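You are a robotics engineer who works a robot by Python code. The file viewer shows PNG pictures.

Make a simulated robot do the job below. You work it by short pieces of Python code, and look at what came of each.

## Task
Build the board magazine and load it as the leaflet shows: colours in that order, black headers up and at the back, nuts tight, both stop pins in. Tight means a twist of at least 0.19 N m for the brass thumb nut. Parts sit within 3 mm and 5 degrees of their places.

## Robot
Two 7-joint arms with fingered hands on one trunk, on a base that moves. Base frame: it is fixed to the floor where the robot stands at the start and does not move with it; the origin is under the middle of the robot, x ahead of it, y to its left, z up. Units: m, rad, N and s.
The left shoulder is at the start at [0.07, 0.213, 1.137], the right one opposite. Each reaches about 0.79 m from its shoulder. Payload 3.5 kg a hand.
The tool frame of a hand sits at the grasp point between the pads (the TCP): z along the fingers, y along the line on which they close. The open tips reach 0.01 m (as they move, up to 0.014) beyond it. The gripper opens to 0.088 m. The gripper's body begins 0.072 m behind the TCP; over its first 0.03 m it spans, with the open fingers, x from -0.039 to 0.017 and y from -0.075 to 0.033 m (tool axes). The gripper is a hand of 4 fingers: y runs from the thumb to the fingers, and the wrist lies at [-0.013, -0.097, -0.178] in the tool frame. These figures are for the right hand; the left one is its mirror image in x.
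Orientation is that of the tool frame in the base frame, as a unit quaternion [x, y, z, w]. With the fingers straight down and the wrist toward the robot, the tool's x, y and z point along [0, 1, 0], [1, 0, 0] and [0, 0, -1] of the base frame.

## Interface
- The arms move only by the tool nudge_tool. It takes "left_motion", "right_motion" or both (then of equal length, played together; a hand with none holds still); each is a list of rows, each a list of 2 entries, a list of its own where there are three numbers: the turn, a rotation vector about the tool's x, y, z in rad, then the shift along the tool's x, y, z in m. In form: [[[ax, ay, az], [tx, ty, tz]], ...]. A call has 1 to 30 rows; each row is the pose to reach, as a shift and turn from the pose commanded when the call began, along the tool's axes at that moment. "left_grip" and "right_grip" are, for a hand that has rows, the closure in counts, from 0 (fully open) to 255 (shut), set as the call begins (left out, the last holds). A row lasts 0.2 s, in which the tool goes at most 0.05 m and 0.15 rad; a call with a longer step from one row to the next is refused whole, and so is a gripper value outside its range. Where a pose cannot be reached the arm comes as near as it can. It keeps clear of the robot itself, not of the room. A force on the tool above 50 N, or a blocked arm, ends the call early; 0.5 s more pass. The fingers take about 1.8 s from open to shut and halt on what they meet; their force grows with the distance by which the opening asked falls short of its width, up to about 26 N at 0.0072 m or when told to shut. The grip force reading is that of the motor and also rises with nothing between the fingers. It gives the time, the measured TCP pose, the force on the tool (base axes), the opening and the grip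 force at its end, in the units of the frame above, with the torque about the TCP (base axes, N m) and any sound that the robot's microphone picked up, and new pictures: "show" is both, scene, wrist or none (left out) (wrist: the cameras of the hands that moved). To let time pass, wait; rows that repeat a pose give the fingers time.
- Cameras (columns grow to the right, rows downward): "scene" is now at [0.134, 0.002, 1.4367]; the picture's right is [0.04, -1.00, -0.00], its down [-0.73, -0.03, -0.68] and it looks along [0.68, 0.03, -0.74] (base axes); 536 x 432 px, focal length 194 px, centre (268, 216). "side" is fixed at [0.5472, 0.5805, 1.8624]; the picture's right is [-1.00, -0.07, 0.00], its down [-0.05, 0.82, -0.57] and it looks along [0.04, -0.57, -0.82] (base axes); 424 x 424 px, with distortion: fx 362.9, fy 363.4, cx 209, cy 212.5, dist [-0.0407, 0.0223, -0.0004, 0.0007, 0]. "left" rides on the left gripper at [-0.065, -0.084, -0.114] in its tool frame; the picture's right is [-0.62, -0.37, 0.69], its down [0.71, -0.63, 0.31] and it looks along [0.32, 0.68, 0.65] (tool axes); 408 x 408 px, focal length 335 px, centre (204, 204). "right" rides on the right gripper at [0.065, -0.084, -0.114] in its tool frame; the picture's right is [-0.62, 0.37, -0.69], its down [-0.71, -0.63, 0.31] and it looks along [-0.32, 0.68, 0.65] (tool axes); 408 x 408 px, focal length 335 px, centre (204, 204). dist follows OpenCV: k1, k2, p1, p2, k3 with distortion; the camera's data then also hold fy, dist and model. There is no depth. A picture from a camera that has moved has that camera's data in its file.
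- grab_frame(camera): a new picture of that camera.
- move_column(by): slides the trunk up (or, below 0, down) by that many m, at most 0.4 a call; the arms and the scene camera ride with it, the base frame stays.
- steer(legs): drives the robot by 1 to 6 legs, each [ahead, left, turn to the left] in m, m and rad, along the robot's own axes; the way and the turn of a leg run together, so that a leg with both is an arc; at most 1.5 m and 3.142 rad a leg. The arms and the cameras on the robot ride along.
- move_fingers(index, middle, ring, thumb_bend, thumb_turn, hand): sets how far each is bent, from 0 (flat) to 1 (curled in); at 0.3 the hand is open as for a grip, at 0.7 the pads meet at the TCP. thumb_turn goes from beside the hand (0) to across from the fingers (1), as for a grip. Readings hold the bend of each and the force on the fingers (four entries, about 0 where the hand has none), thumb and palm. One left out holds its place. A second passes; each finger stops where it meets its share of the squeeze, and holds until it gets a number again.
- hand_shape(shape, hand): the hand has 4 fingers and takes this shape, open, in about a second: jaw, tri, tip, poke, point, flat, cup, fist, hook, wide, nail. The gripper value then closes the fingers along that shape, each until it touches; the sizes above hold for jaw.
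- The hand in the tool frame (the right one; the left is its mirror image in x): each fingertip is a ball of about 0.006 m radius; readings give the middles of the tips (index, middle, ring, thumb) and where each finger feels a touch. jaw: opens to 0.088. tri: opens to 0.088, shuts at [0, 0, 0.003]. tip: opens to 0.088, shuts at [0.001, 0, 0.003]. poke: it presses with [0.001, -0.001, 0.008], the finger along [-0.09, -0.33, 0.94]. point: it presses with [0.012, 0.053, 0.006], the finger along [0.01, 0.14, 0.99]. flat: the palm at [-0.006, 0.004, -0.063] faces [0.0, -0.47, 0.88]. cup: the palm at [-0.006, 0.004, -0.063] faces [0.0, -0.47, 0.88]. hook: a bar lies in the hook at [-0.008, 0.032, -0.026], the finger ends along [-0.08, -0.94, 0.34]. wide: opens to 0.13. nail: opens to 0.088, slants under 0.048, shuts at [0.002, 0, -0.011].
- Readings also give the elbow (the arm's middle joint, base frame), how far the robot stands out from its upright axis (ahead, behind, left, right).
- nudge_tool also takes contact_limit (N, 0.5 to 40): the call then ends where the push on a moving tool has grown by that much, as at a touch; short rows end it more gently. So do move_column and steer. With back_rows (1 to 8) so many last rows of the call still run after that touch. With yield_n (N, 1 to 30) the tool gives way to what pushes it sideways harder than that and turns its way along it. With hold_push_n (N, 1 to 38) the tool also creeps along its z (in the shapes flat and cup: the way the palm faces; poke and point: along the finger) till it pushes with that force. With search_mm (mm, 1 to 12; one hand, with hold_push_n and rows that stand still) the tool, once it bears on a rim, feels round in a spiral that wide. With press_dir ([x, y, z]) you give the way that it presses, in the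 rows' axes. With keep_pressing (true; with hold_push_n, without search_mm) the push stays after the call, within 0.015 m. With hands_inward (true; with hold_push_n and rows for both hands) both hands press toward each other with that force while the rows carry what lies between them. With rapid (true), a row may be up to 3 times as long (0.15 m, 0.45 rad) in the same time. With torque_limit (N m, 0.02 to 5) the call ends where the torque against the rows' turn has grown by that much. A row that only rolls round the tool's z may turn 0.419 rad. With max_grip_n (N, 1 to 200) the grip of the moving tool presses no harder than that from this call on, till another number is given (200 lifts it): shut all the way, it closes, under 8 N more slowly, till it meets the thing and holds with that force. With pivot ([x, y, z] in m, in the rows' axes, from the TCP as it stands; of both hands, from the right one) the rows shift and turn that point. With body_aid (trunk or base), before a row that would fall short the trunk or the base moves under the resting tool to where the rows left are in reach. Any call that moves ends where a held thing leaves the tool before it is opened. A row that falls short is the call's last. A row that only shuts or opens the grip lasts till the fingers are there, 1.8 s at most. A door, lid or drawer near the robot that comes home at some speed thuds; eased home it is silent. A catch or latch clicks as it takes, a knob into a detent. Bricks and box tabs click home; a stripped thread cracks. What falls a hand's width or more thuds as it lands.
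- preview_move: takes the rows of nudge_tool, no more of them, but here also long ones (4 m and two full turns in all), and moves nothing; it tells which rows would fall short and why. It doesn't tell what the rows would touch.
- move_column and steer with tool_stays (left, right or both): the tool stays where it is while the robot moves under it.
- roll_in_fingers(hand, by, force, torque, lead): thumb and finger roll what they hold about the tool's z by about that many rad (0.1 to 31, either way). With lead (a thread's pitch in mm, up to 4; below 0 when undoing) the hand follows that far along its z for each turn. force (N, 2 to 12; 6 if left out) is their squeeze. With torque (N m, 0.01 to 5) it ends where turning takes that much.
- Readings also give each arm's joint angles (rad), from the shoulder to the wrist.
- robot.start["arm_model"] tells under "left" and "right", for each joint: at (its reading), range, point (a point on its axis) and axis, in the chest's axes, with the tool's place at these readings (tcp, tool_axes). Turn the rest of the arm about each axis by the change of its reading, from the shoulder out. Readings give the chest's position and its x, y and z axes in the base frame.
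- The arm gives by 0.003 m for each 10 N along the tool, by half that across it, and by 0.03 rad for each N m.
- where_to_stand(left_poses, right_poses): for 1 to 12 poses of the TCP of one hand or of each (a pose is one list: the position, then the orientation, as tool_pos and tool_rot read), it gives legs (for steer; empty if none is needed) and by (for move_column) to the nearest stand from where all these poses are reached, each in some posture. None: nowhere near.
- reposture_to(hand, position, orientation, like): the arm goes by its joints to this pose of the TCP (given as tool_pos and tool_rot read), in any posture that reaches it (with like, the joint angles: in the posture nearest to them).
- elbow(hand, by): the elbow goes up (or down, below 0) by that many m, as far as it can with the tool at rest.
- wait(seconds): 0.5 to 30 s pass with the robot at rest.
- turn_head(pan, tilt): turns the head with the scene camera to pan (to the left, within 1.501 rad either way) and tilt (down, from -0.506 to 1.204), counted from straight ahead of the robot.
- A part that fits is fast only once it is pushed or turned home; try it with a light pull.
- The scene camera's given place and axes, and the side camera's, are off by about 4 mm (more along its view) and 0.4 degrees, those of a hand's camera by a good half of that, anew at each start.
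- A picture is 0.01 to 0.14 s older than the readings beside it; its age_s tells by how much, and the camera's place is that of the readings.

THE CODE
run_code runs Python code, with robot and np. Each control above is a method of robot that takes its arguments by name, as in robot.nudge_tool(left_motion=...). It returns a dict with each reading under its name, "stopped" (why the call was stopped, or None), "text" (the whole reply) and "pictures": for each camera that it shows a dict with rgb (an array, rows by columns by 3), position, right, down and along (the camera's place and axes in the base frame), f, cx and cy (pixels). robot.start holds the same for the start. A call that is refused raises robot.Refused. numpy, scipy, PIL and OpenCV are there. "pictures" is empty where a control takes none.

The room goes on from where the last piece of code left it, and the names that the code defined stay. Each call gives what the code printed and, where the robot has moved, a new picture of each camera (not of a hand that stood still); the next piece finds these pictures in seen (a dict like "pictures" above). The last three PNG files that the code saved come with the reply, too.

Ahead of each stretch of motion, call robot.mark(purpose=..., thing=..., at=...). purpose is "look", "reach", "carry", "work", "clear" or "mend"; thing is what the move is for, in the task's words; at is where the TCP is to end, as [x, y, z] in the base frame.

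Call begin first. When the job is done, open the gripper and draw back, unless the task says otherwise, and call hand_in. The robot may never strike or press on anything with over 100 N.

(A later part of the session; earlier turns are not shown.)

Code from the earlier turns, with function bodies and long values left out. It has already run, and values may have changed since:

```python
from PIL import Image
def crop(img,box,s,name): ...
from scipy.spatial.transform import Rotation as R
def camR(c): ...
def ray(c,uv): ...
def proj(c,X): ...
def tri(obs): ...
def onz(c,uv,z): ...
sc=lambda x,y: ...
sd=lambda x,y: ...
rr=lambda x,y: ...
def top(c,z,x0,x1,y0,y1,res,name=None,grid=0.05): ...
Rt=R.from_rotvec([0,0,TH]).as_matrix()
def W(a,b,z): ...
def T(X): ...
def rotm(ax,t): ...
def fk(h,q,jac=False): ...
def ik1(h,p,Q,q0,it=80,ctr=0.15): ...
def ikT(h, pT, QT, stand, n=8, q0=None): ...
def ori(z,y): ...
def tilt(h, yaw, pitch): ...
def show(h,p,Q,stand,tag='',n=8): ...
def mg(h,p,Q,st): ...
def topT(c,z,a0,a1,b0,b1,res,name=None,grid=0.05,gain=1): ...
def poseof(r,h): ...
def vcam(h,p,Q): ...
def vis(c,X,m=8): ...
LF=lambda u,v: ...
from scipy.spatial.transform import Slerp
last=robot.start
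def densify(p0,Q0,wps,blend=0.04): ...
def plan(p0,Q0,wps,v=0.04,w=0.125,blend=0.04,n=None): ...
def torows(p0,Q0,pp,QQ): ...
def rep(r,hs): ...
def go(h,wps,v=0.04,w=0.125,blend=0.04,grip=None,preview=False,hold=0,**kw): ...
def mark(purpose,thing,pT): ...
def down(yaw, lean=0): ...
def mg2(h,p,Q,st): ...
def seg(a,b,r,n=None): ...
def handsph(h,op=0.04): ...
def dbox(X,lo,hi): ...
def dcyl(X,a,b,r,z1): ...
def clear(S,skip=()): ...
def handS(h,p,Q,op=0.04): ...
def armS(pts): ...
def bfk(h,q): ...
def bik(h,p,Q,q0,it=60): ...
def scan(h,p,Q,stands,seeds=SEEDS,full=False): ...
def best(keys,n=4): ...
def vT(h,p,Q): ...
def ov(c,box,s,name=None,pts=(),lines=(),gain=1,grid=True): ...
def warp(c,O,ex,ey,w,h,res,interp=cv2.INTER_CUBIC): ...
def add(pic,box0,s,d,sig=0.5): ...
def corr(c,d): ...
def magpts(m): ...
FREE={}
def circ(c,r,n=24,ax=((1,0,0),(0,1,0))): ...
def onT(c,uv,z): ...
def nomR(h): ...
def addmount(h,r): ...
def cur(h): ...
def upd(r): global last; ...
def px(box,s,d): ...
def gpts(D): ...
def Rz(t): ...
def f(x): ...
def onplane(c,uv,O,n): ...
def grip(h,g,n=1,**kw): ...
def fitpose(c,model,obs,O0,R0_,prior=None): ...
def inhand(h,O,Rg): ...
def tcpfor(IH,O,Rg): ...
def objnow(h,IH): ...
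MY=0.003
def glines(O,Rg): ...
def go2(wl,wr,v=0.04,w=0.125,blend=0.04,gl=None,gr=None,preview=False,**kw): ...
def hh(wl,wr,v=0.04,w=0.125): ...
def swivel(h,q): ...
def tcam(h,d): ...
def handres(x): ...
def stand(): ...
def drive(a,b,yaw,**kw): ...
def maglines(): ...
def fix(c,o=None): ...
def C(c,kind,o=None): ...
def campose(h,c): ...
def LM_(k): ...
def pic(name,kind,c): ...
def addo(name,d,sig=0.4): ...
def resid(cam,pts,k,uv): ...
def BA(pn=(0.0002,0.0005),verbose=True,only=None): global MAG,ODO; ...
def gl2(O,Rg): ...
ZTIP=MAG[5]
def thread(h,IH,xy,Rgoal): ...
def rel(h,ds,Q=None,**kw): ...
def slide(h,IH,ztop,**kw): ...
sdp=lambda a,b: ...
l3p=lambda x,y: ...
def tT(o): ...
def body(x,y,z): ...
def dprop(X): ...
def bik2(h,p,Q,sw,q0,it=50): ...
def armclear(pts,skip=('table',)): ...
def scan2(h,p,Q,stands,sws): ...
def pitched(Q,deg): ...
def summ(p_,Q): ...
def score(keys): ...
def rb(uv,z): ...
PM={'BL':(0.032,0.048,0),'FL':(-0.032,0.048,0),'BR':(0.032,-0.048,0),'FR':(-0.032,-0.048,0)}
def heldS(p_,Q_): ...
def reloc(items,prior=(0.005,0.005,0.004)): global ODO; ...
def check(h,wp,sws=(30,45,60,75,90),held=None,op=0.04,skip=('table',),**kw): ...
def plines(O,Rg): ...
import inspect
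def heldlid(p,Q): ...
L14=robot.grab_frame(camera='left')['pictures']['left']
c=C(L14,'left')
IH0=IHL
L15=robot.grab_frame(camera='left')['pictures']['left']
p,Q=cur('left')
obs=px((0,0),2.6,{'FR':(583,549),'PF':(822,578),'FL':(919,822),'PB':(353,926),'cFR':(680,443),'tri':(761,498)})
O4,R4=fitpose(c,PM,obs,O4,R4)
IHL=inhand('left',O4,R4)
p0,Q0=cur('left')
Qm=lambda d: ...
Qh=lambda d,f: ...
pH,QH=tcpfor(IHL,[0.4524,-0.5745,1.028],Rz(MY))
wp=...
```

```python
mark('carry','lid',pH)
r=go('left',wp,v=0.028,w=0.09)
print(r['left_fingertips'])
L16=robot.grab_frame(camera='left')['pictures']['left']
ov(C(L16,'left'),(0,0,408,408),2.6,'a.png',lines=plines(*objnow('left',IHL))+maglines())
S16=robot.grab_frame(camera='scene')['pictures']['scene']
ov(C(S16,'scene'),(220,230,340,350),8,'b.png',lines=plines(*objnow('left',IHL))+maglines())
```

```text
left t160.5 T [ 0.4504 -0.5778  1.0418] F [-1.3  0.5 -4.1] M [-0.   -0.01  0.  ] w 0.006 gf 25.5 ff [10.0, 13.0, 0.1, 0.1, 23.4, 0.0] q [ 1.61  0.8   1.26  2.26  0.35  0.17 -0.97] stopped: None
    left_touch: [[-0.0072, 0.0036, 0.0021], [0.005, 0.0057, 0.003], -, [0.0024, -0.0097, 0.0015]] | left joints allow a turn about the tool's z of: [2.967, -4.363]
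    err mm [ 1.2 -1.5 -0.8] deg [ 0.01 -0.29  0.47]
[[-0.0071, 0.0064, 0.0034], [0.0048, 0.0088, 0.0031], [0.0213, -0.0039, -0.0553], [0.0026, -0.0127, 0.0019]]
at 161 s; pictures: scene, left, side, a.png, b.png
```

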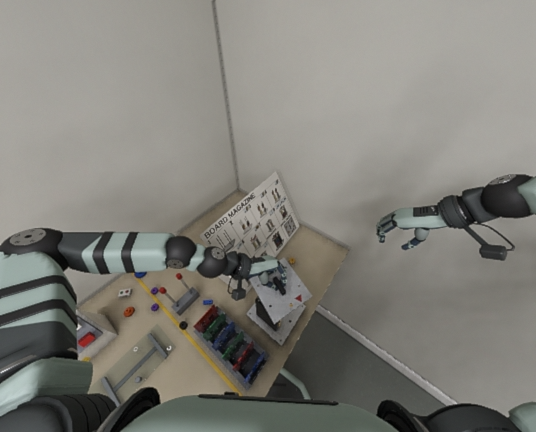

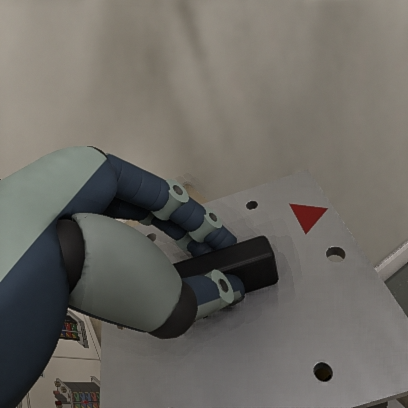

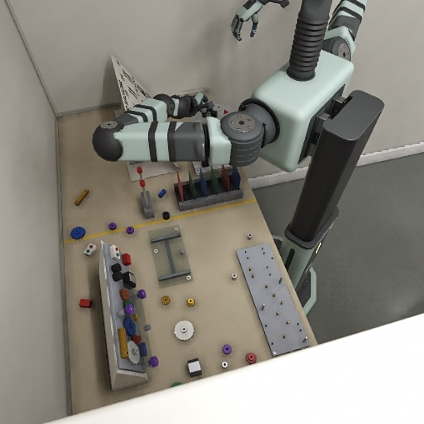

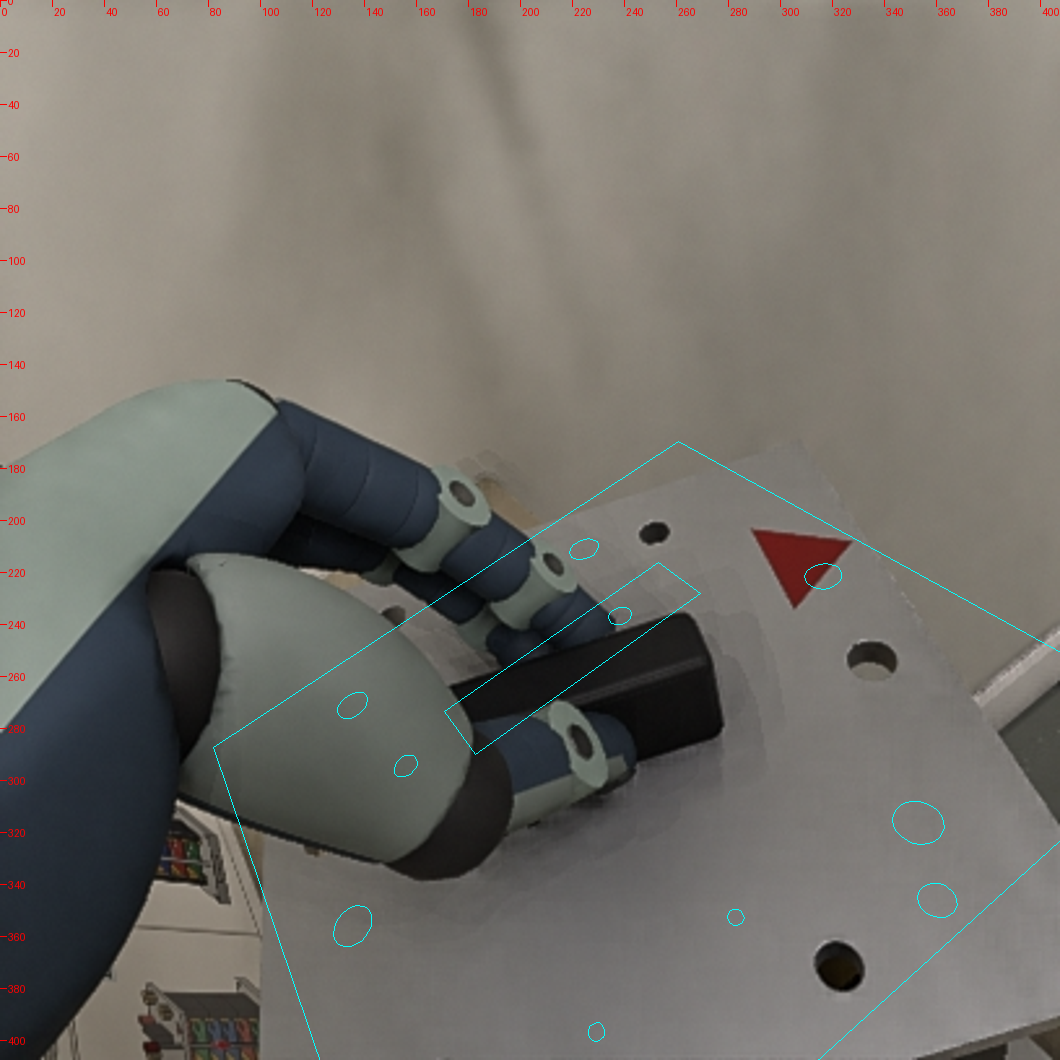

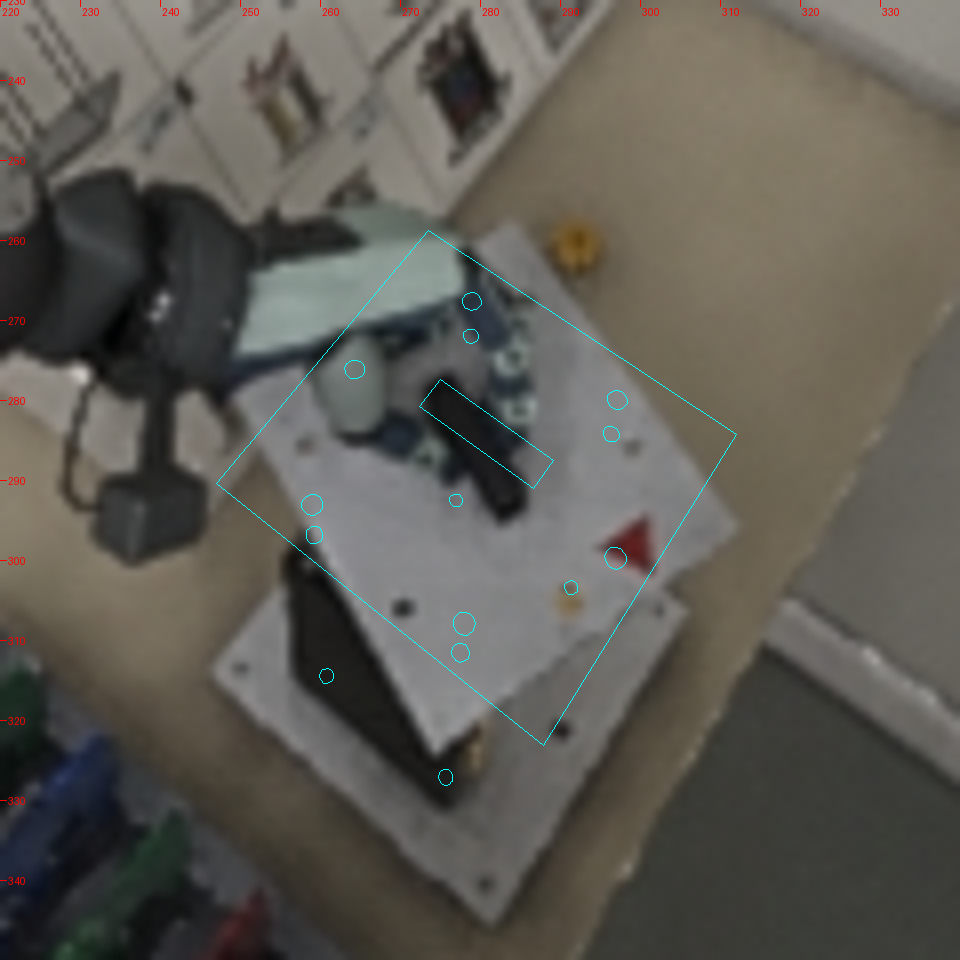

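```python
c=C(L16,'left')
obs=px((0,0),2.6,{'FR':(654,533),'PF':(871,660),'FL':(839,966),'BR':(393,617),'tri':(852,542)})
O5,R5=fitpose(c,PM,obs,*objnow('left',IH0))
print(O5,np.degrees(R.from_matrix(R5).as_euler('xyz')))
IH1=IHL;IHL=inhand('left',O5,R5)
print('in tool',np.degrees(R.from_matrix(IHL[1]@IH0[1].T).as_rotvec()),IHL[0]-IH0[0])
p,Q=cur('left')
for k,t in zip(('ind','mid','ring','thumb'),last['left_fingertips']): print(k,R5.T@(p+Q@np.array(t)-O5))
for k,(a,b) in dict(FL=(0.4203,-0.5266),BL=(0.4842,-0.5265),FR=(0.4206,-0.6224),BR=(0.4845,-0.6222)).items(): print(k,R5.T@(np.array([a,b,ZTIP])-O5))
ov(c,(0,0,408,408),2.6,'a.png',lines=plines(O5,R5)+maglines())
ov(C(S16,'scene'),(220,230,340,350),8,'b.png',lines=plines(O5,R5)+maglines())
```

```text
res [ 0.2 -0.6  0.5 -0.1 -0.2 -0.  -0.1  0.3 -0.4  0.4] sd [ 0.2  0.3  0.8 11.5  6.3  2.7]
[ 0.4556 -0.5805  1.0232] [ -8.7848  -2.5856 -20.7924]
in tool [11.0787 -0.9003  8.6882] [ 0.0035 -0.001   0.0034]
ind [-0.0117 -0.0091  0.0213]
mid [-0.0013 -0.0097  0.0152]
ring [0.0409 0.0116 0.0553]
thumb [-0.0065  0.0113  0.0172]
FL [-0.0529  0.0401 -0.0116]
BL [ 0.0067  0.063  -0.0108]
FR [-0.0187 -0.0481 -0.0268]
BR [ 0.0409 -0.0251 -0.0259]
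at 161 s; pictures: a.png, b.png
```

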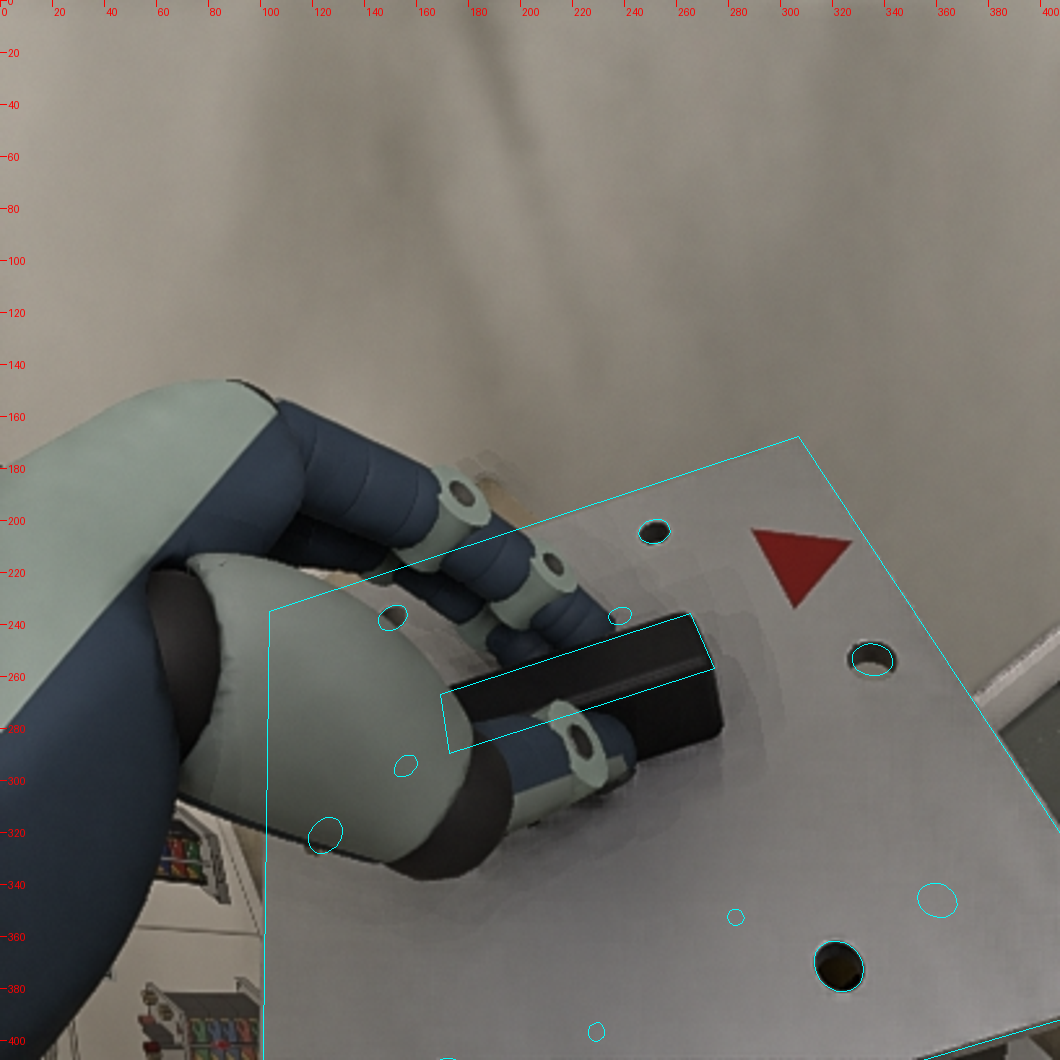

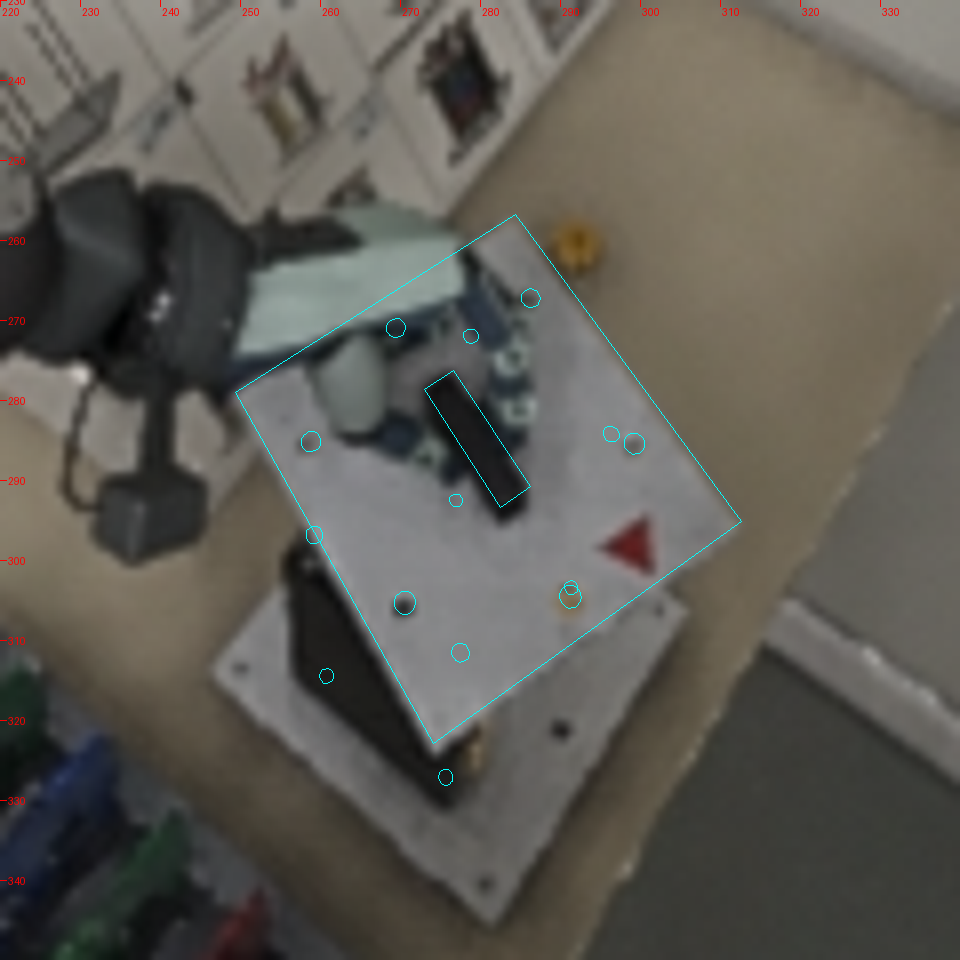

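```python
pA,QA=tcpfor(IHL,[0.4524,-0.5745,1.0125],Rz(MY));print(pA,QA)
check('left',[(pA,QA)],held=heldlid,v=0.01,w=0.08)
ov(C(S16,'scene'),(240,295,315,350),13,'b.png',pts=[FREE[k] for k in ('HF','sFL','sFR','sBL')]+[FREE['n1']])
print(FREE)
```

```text
[ 0.4471 -0.5759  1.0328] [[ 0.8276  0.1889 -0.5286]
 [ 0.1542 -0.982  -0.1095]
 [-0.5398  0.0091 -0.8418]]
[ 0.45  -0.577  1.042] 21 mag [0.27 0.26 0.26 0.26 0.27] [101. 101. 101. 101. 101.] (np.float64(0.003), 'mag')
[ 0.449 -0.576  1.039] 16 mag [0.22 0.22 0.22 0.22 0.23] [109. 109. 109. 109. 109.] (np.float64(0.003), 'mag')
[ 0.448 -0.576  1.035] 10 mag [0.18 0.18 0.18 0.18 0.19] [115. 115. 115. 115. 115.] (np.float64(0.003), 'mag')
[ 0.447 -0.576  1.033] 7 mag [0.16 0.16 0.16 0.16 0.17] [118. 118. 118. 118. 118.] (np.float64(0.002), 'mag')
[ 0.447 -0.576  1.033] 7 mag [0.16 0.16 0.16 0.16 0.17] [118. 118. 118. 118. 118.] (np.float64(0.002), 'mag')
7 rows; every row is in reach
left fingertips at the last pose, as now bent (base frame): [[0.605, -0.412, 1.032], [0.614, -0.409, 1.026], [0.647, -0.375, 1.065], [0.604, -0.391, 1.027]]
{'bg': array([ 0.9713, -0.3572,  0.8355]), 'g13': array([ 0.5799, -0.6499,  0.8336]), 'g22': array([ 0.6276, -0.7491,  0.9082]), 'g23': array([ 0.5841, -0.7505,  0.8336]), 'g33': array([ 0.5882, -0.8515,  0.8333]), 'lBL': array([ 0.5735, -0.5417,  0.8258]), 'lBR': array([ 0.5889, -0.9602,  0.8267]), 'lTL': array([ 0.7234, -0.5345,  1.0855]), 'lTR': array([ 0.7369, -0.951 ,  1.0848]), 'n1': array([ 0.5138, -0.7759,  0.8355]), 'p1': array([ 0.7228, -0.3726,  0.989 ]), 'p2': array([ 0.7228, -0.4286,  0.9887]), 'rdB': array([ 0.596 , -0.9019,  0.8424]), 'rdT': array([ 0.6217, -0.9012,  0.8859]), 'sBL': array([ 0.5147, -0.5084,  0.8369]), 'sBR': array([ 0.5144, -0.6401,  0.8385]), 'sFL': array([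 0.3842, -0.5087,  0.8383]), 'sFR': array([ 0.3845, -0.6408,  0.8378]), 'wg': array([0.6959, 0.0552, 0.8353]), 'HB': array([ 0.5028, -0.5745,  0.8369]), 'HF': array([ 0.3918, -0.5748,  0.8366]), 'gb': array([ 0.9432, -0.2714,  0.8318]), 'gc1': array([ 0.7409, -0.084 ,  0.8343]), 'hc1': array([ 0.7374, -0.124 ,  0.8302]), 'hc2': array([ 0.6382, -0.1154,  0.8292]), 'n2': array([ 0.7289, -0.0454,  0.8347]), 'og': array([ 0.8621, -0.2535,  0.8344]), 'pu1': array([ 0.7985, -0.3183,  0.8322]), 'pu2': array([ 0.8547, -0.3495,  0.8326]), 'rb': array([ 0.932 , -0.2854,  0.8315]), 'w1': array([ 0.6467, -0.096 ,  0.8351]), 'w2': array([ 0.7273, -0.2145,  0.8347]), 'yg': array([ 0.6589, -0.0207,  0.837 ])}
at 161 s; pictures: scene, side, b.png
```

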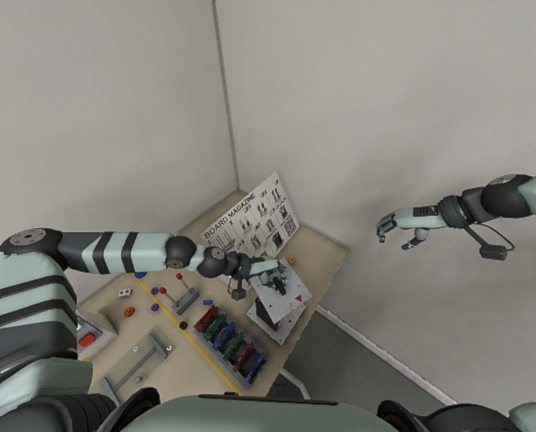

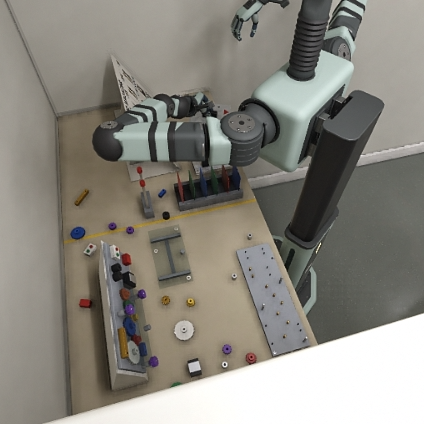

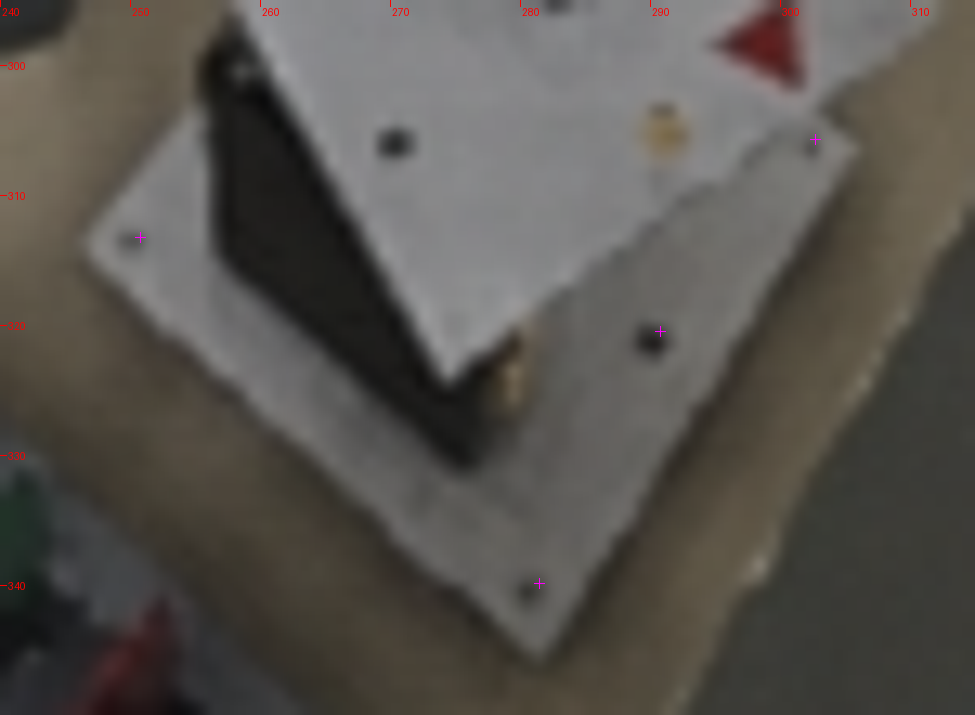

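```python
mark('carry','lid',pA)
r=go('left',[(pA,QA)],v=0.006,w=0.075)
print(r['left_fingertips'])
L17=robot.grab_frame(camera='left')['pictures']['left']
ov(C(L17,'left'),(0,0,408,408),2.6,'a.png',lines=plines(*objnow('left',IHL))+maglines())
S17=robot.grab_frame(camera='scene')['pictures']['scene']
ov(C(S17,'scene'),(220,230,340,350),8,'b.png',lines=plines(*objnow('left',IHL))+maglines())
```

```text
left t162.4 T [ 0.4453 -0.5758  1.0317] F [-0.5  0.1 -2.4] M [-0.04  0.01 -0.05] w 0.0067 gf 26.2 ff [8.2, 13.7, 0.1, 0.0, 22.0, 0.0] q [ 1.67  0.69  1.24  2.37  0.52  0.54 -0.44] stopped: None
    left_touch: [[-0.0065, 0.0035, 0.0014], [0.0061, 0.0061, 0.0027], -, [0.0017, -0.0091, 0.0022]] | left joints allow a turn about the tool's z of: [3.316, -4.014]
    err mm [-0.3 -0.2 -1.6] deg [-0.36 -0.   -0.38]
[[-0.0071, 0.0064, 0.0034], [0.0071, 0.0092, 0.0021], [0.0213, -0.0039, -0.0553], [0.0017, -0.0121, 0.0015]]
at 162 s; pictures: scene, left, side, a.png, b.png
```

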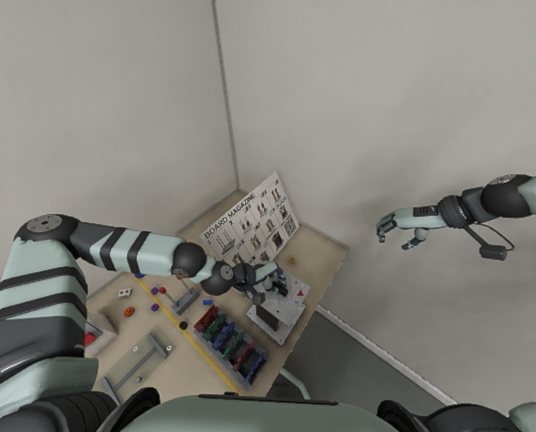

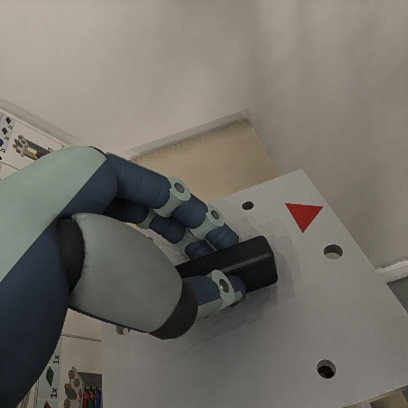

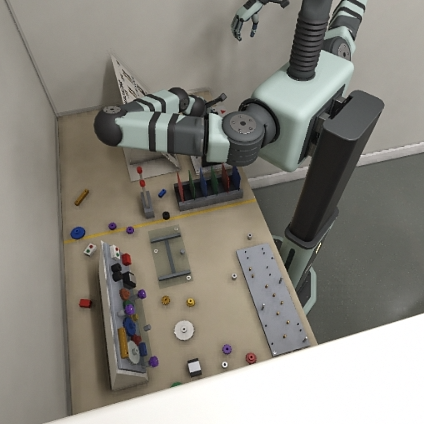

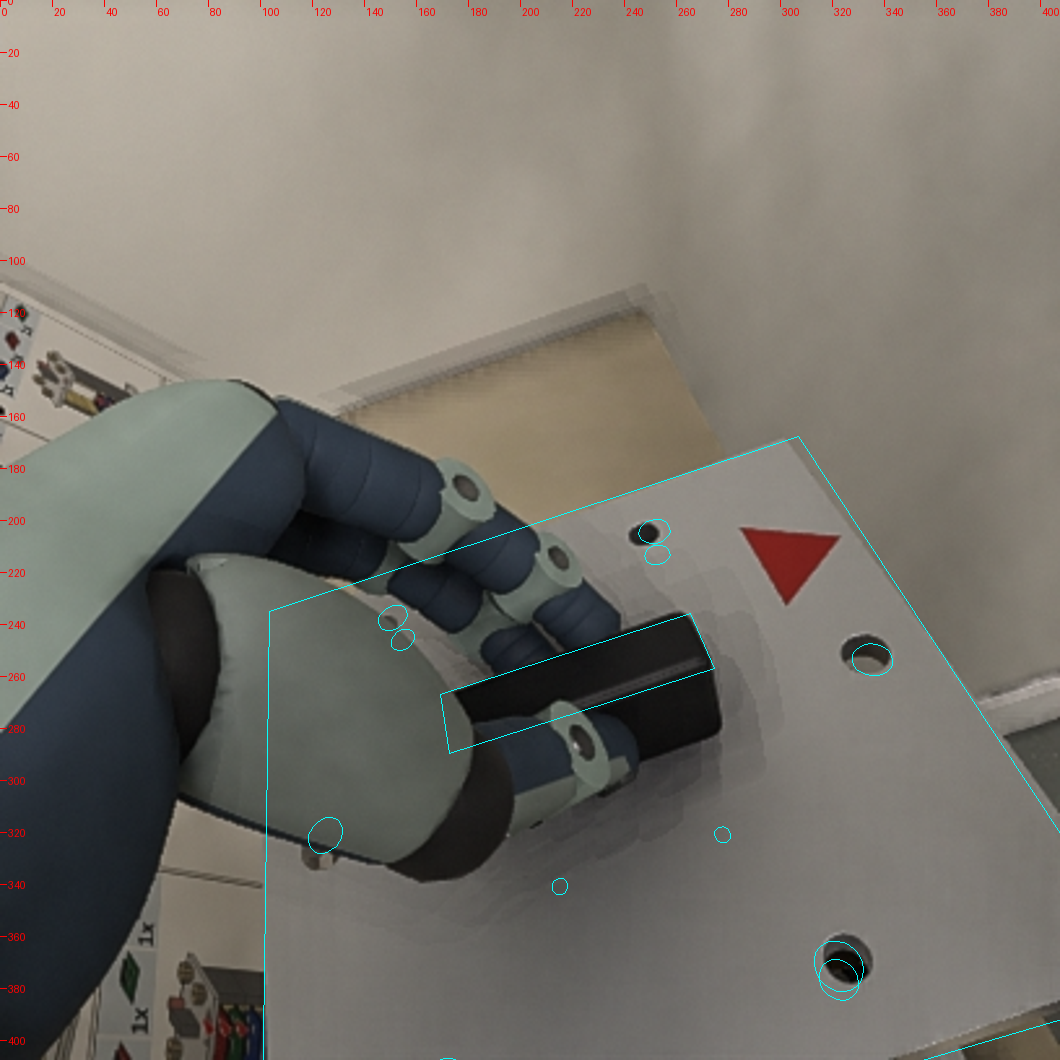

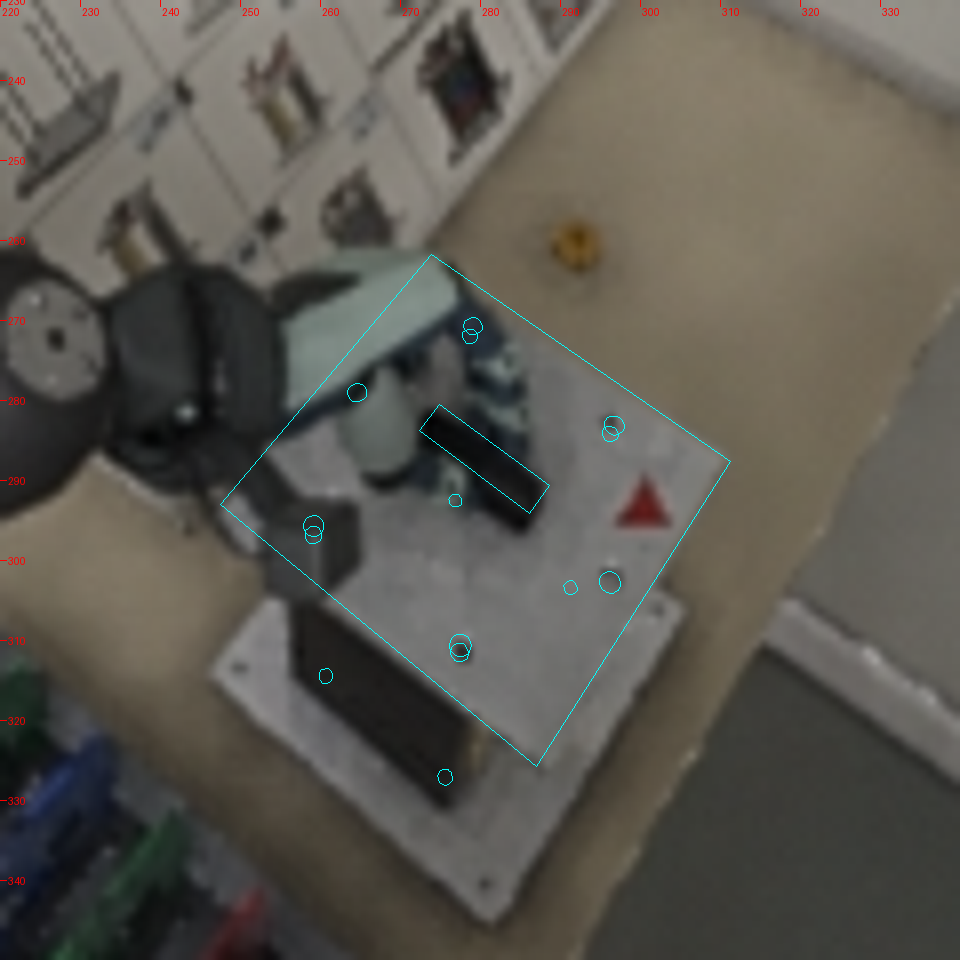

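```python
c=C(L17,'left')
ims=[ov(c,b,14,gain=1.7) for b in [(305,350,345,390),(228,186,268,226),(312,232,352,272),(104,308,144,348)]]
im=Image.new('RGB',(1120,1120))
for i,x in enumerate(ims): im.paste(x,((i%2)*560,(i//2)*560))
im.save('a.png')
```

```text
at 162 s; pictures: a.png
```

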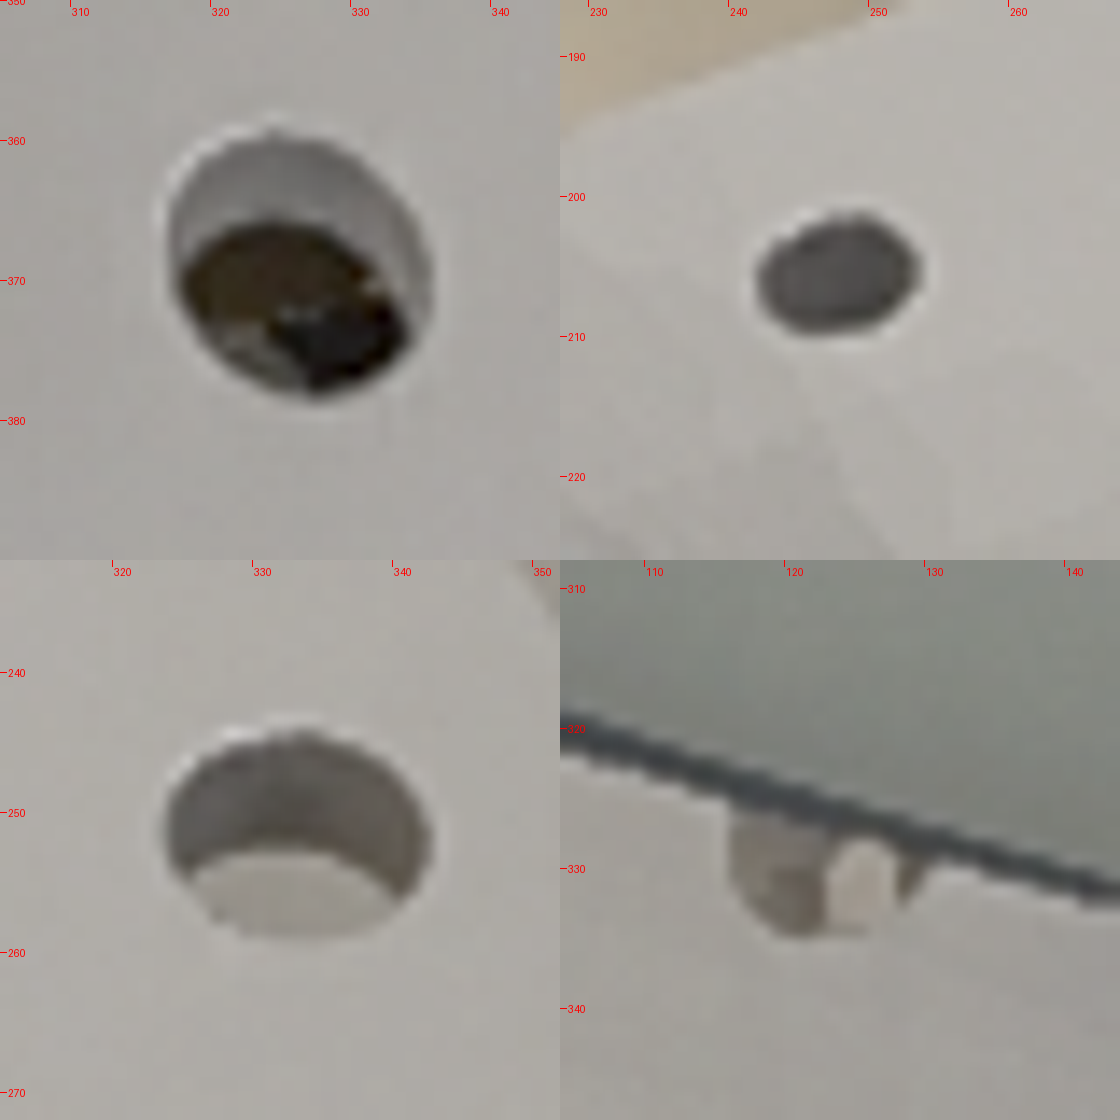

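```python
obs={'FL':np.array([305+299/14,350+266/14]),'FR':np.array([228+(838-560)/14,186+276/14]),'PF':np.array([312+297/14,232+(836-560)/14]),'tri':np.array([840,536])/2.6,'cFR':np.array([786,437])/2.6,'PB':np.array([104+(827-560)/14,308+(838-560)/14])}
O6,R6=fitpose(c,PM,obs,*objnow('left',IHL))
print(O6,np.degrees(R.from_matrix(R6).as_euler('xyz')))
IHL=inhand('left',O6,R6)
p,Q=cur('left')
RODS=dict(FL=(0.4203,-0.5266),BL=(0.4842,-0.5265),FR=(0.4206,-0.6224),BR=(0.4845,-0.6222))
for k,t in zip(('ind','mid','ring','thumb'),last['left_fingertips']): print(k,R6.T@(p+Q@np.array(t)-O6))
for k,(a,b) in RODS.items(): print(k,np.round((R6.T@(np.array([a,b,ZTIP])-O6)-PM[k])*1000,1))
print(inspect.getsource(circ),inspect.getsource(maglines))
t=np.array([*RODS['FL'],ZTIP])
Ls=[circ(t,0.0022),circ(t-[0,0,0.0008],0.003),O6+circ(PM['FL'],0.0036)@R6.T,O6+circ(np.array(PM['FL'])-[0,0,0.006],0.0036)@R6.T,[(0.40,-0.5336,0.981),(0.5,-0.5336,0.981)]]
ov(c,(305,350,345,390),22,'a.png',gain=2.2,lines=Ls)
ov(c,(305,350,345,390),22,'b.png',gain=2.2)
```

```text
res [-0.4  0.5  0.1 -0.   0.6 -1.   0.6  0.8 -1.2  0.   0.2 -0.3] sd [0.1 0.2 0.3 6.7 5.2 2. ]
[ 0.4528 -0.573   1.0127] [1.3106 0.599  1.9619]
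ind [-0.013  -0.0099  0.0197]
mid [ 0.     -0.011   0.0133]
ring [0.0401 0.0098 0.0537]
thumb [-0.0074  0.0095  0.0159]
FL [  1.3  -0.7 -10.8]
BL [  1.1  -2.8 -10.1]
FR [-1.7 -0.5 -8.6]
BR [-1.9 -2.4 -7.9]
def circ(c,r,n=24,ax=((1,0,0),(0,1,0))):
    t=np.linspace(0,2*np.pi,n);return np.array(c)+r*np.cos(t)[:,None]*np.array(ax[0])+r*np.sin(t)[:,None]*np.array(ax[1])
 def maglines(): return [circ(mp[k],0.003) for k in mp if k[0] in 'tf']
at 162 s; pictures: a.png, b.png
```

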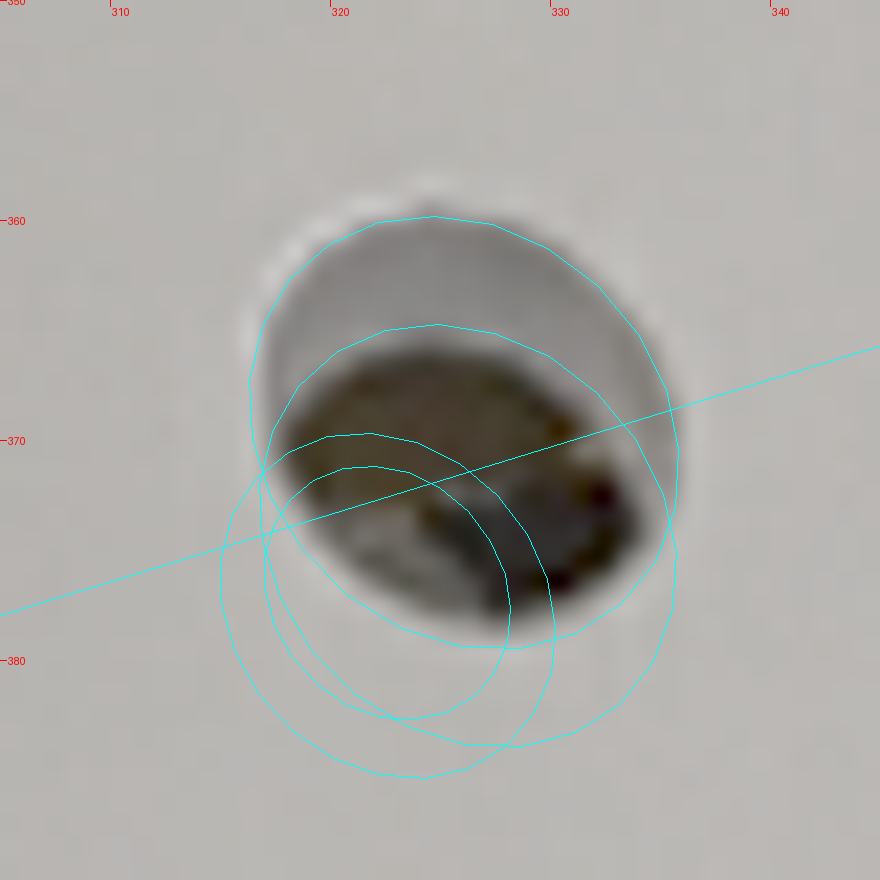

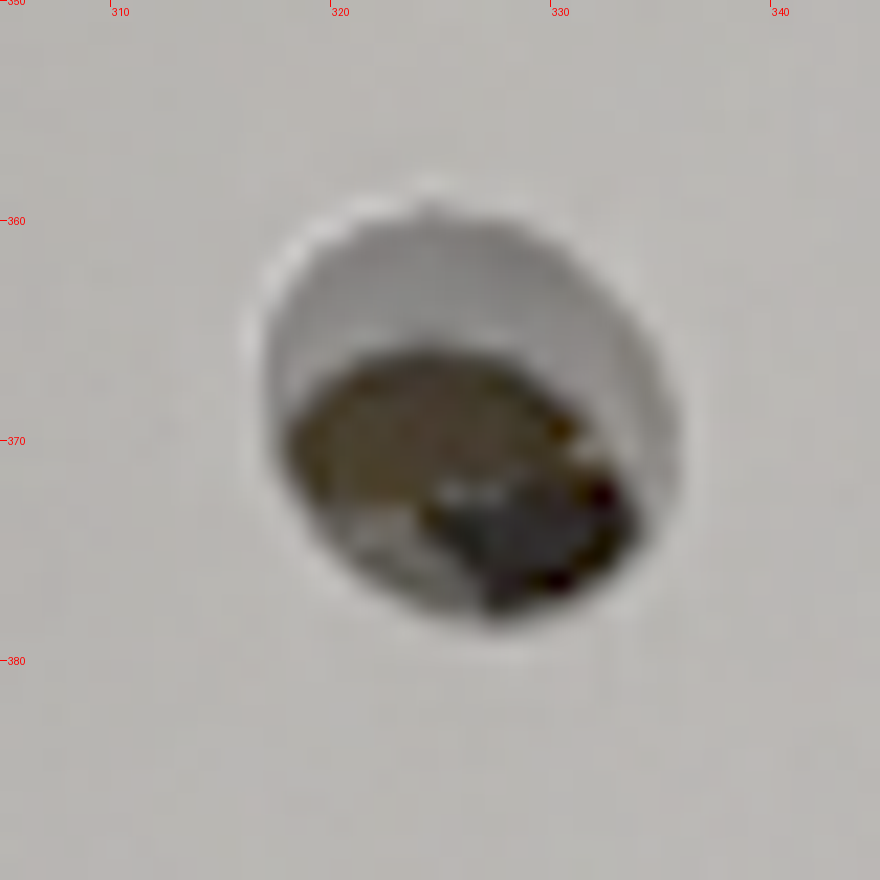

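```python
cs=C(S17,'scene')
ov(cs,(240,255,320,350),11,'b.png',lines=plines(O6,R6),pts=[FREE[k] for k in ('sFL','sFR','sBL','n1')]+[O6+R6@PM['tri']],gain=1.0)
ov(cs,(240,255,320,350),11,'a.png')
```

```text
at 162 s; pictures: b.png, a.png
```

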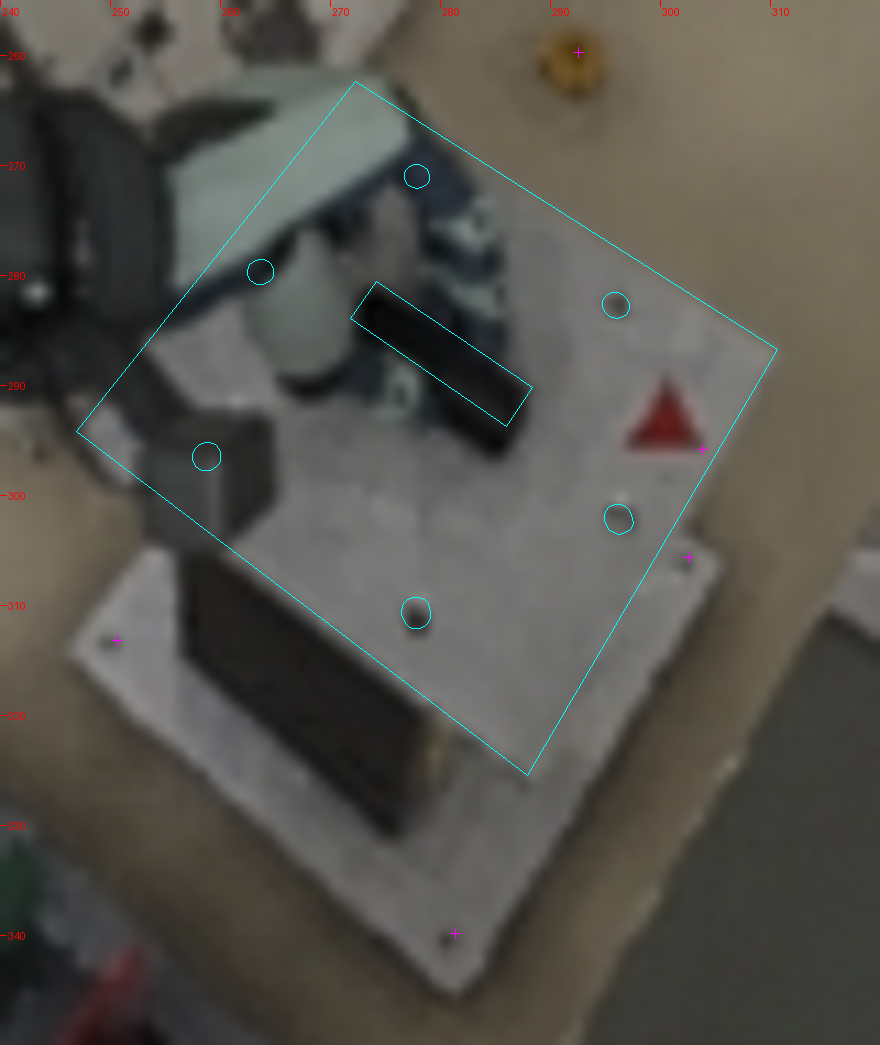

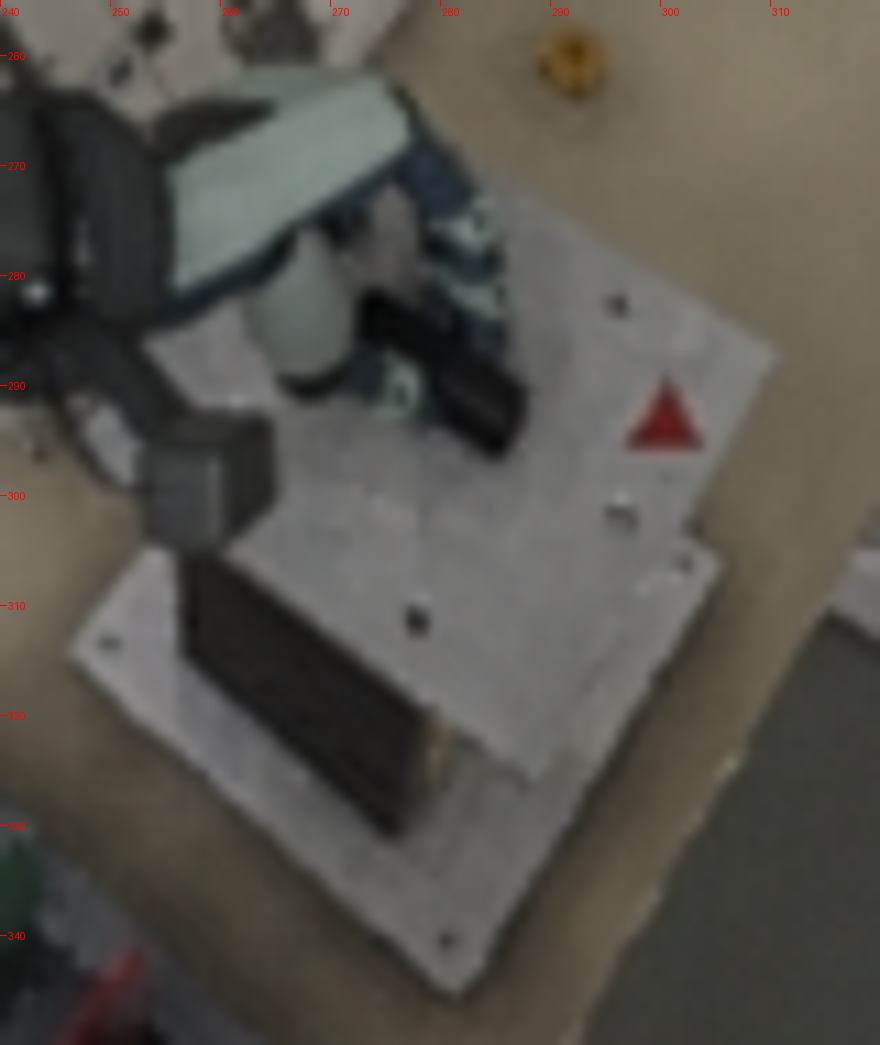

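```python
OT=np.array([0.4536,-0.5735,1.0128])
pA,QA=tcpfor(IHL,OT,Rz(MY));print(pA-cur('left')[0])
mark('carry','lid',pA)
r=go('left',[(pA,QA)],v=0.003,w=0.03)
print(r['left_fingertips'])
L18=robot.grab_frame(camera='left')['pictures']['left']
c=C(L18,'left')
def lidzoom(c,O,Rg,name='a.png'):
    ims=[]
    for k in ('FL','FR','PF','tri'):
        u,v=np.round(proj(c,(O+Rg@np.array(PM[k]))@Rt.T)).astype(int);b=(u-20,v-20,u+20,v+20);print(k,b)
        ims.append(ov(c,b,14,gain=1.9,pts=[O+Rg@np.array(PM[k])]))
    im=Image.new('RGB',(1120,1120))
    for i,x in enumerate(ims): im.paste(x,((i%2)*560,(i//2)*560))
    im.save(name)
lidzoom(c,*objnow('left',IHL))
```

```text
[0.0006 0.0001 0.0001]
left t163.5 T [ 0.4471 -0.577   1.0316] F [-1.1 -0.6 -2.9] M [-0.03 -0.04 -0.04] w 0.0066 gf 26.1 ff [11.9, 10.7, 0.0, 0.0, 22.4, 0.1] q [ 1.66  0.71  1.26  2.37  0.52  0.52 -0.5 ] stopped: None
    left_touch: [[-0.0091, 0.0052, 0.0024], [0.0067, 0.005, 0.0034], -, [-0.0011, -0.0089, 0.0016]] | left joints allow a turn about the tool's z of: [3.316, -4.014]
    err mm [ 0.1 -0.7  1. ] deg [0.07 0.12 0.16]
[[-0.0095, 0.0082, 0.0032], [0.0069, 0.0078, 0.003], [0.0213, -0.0039, -0.0553], [-0.0007, -0.0127, 0.0016]]
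FL (np.int64(306), np.int64(349), np.int64(346), np.int64(389))
FR (np.int64(228), np.int64(186), np.int64(268), np.int64(226))
PF (np.int64(314), np.int64(231), np.int64(354), np.int64(271))
tri (np.int64(304), np.int64(187), np.int64(344), np.int64(227))
at 164 s; pictures: scene, side, a.png
```

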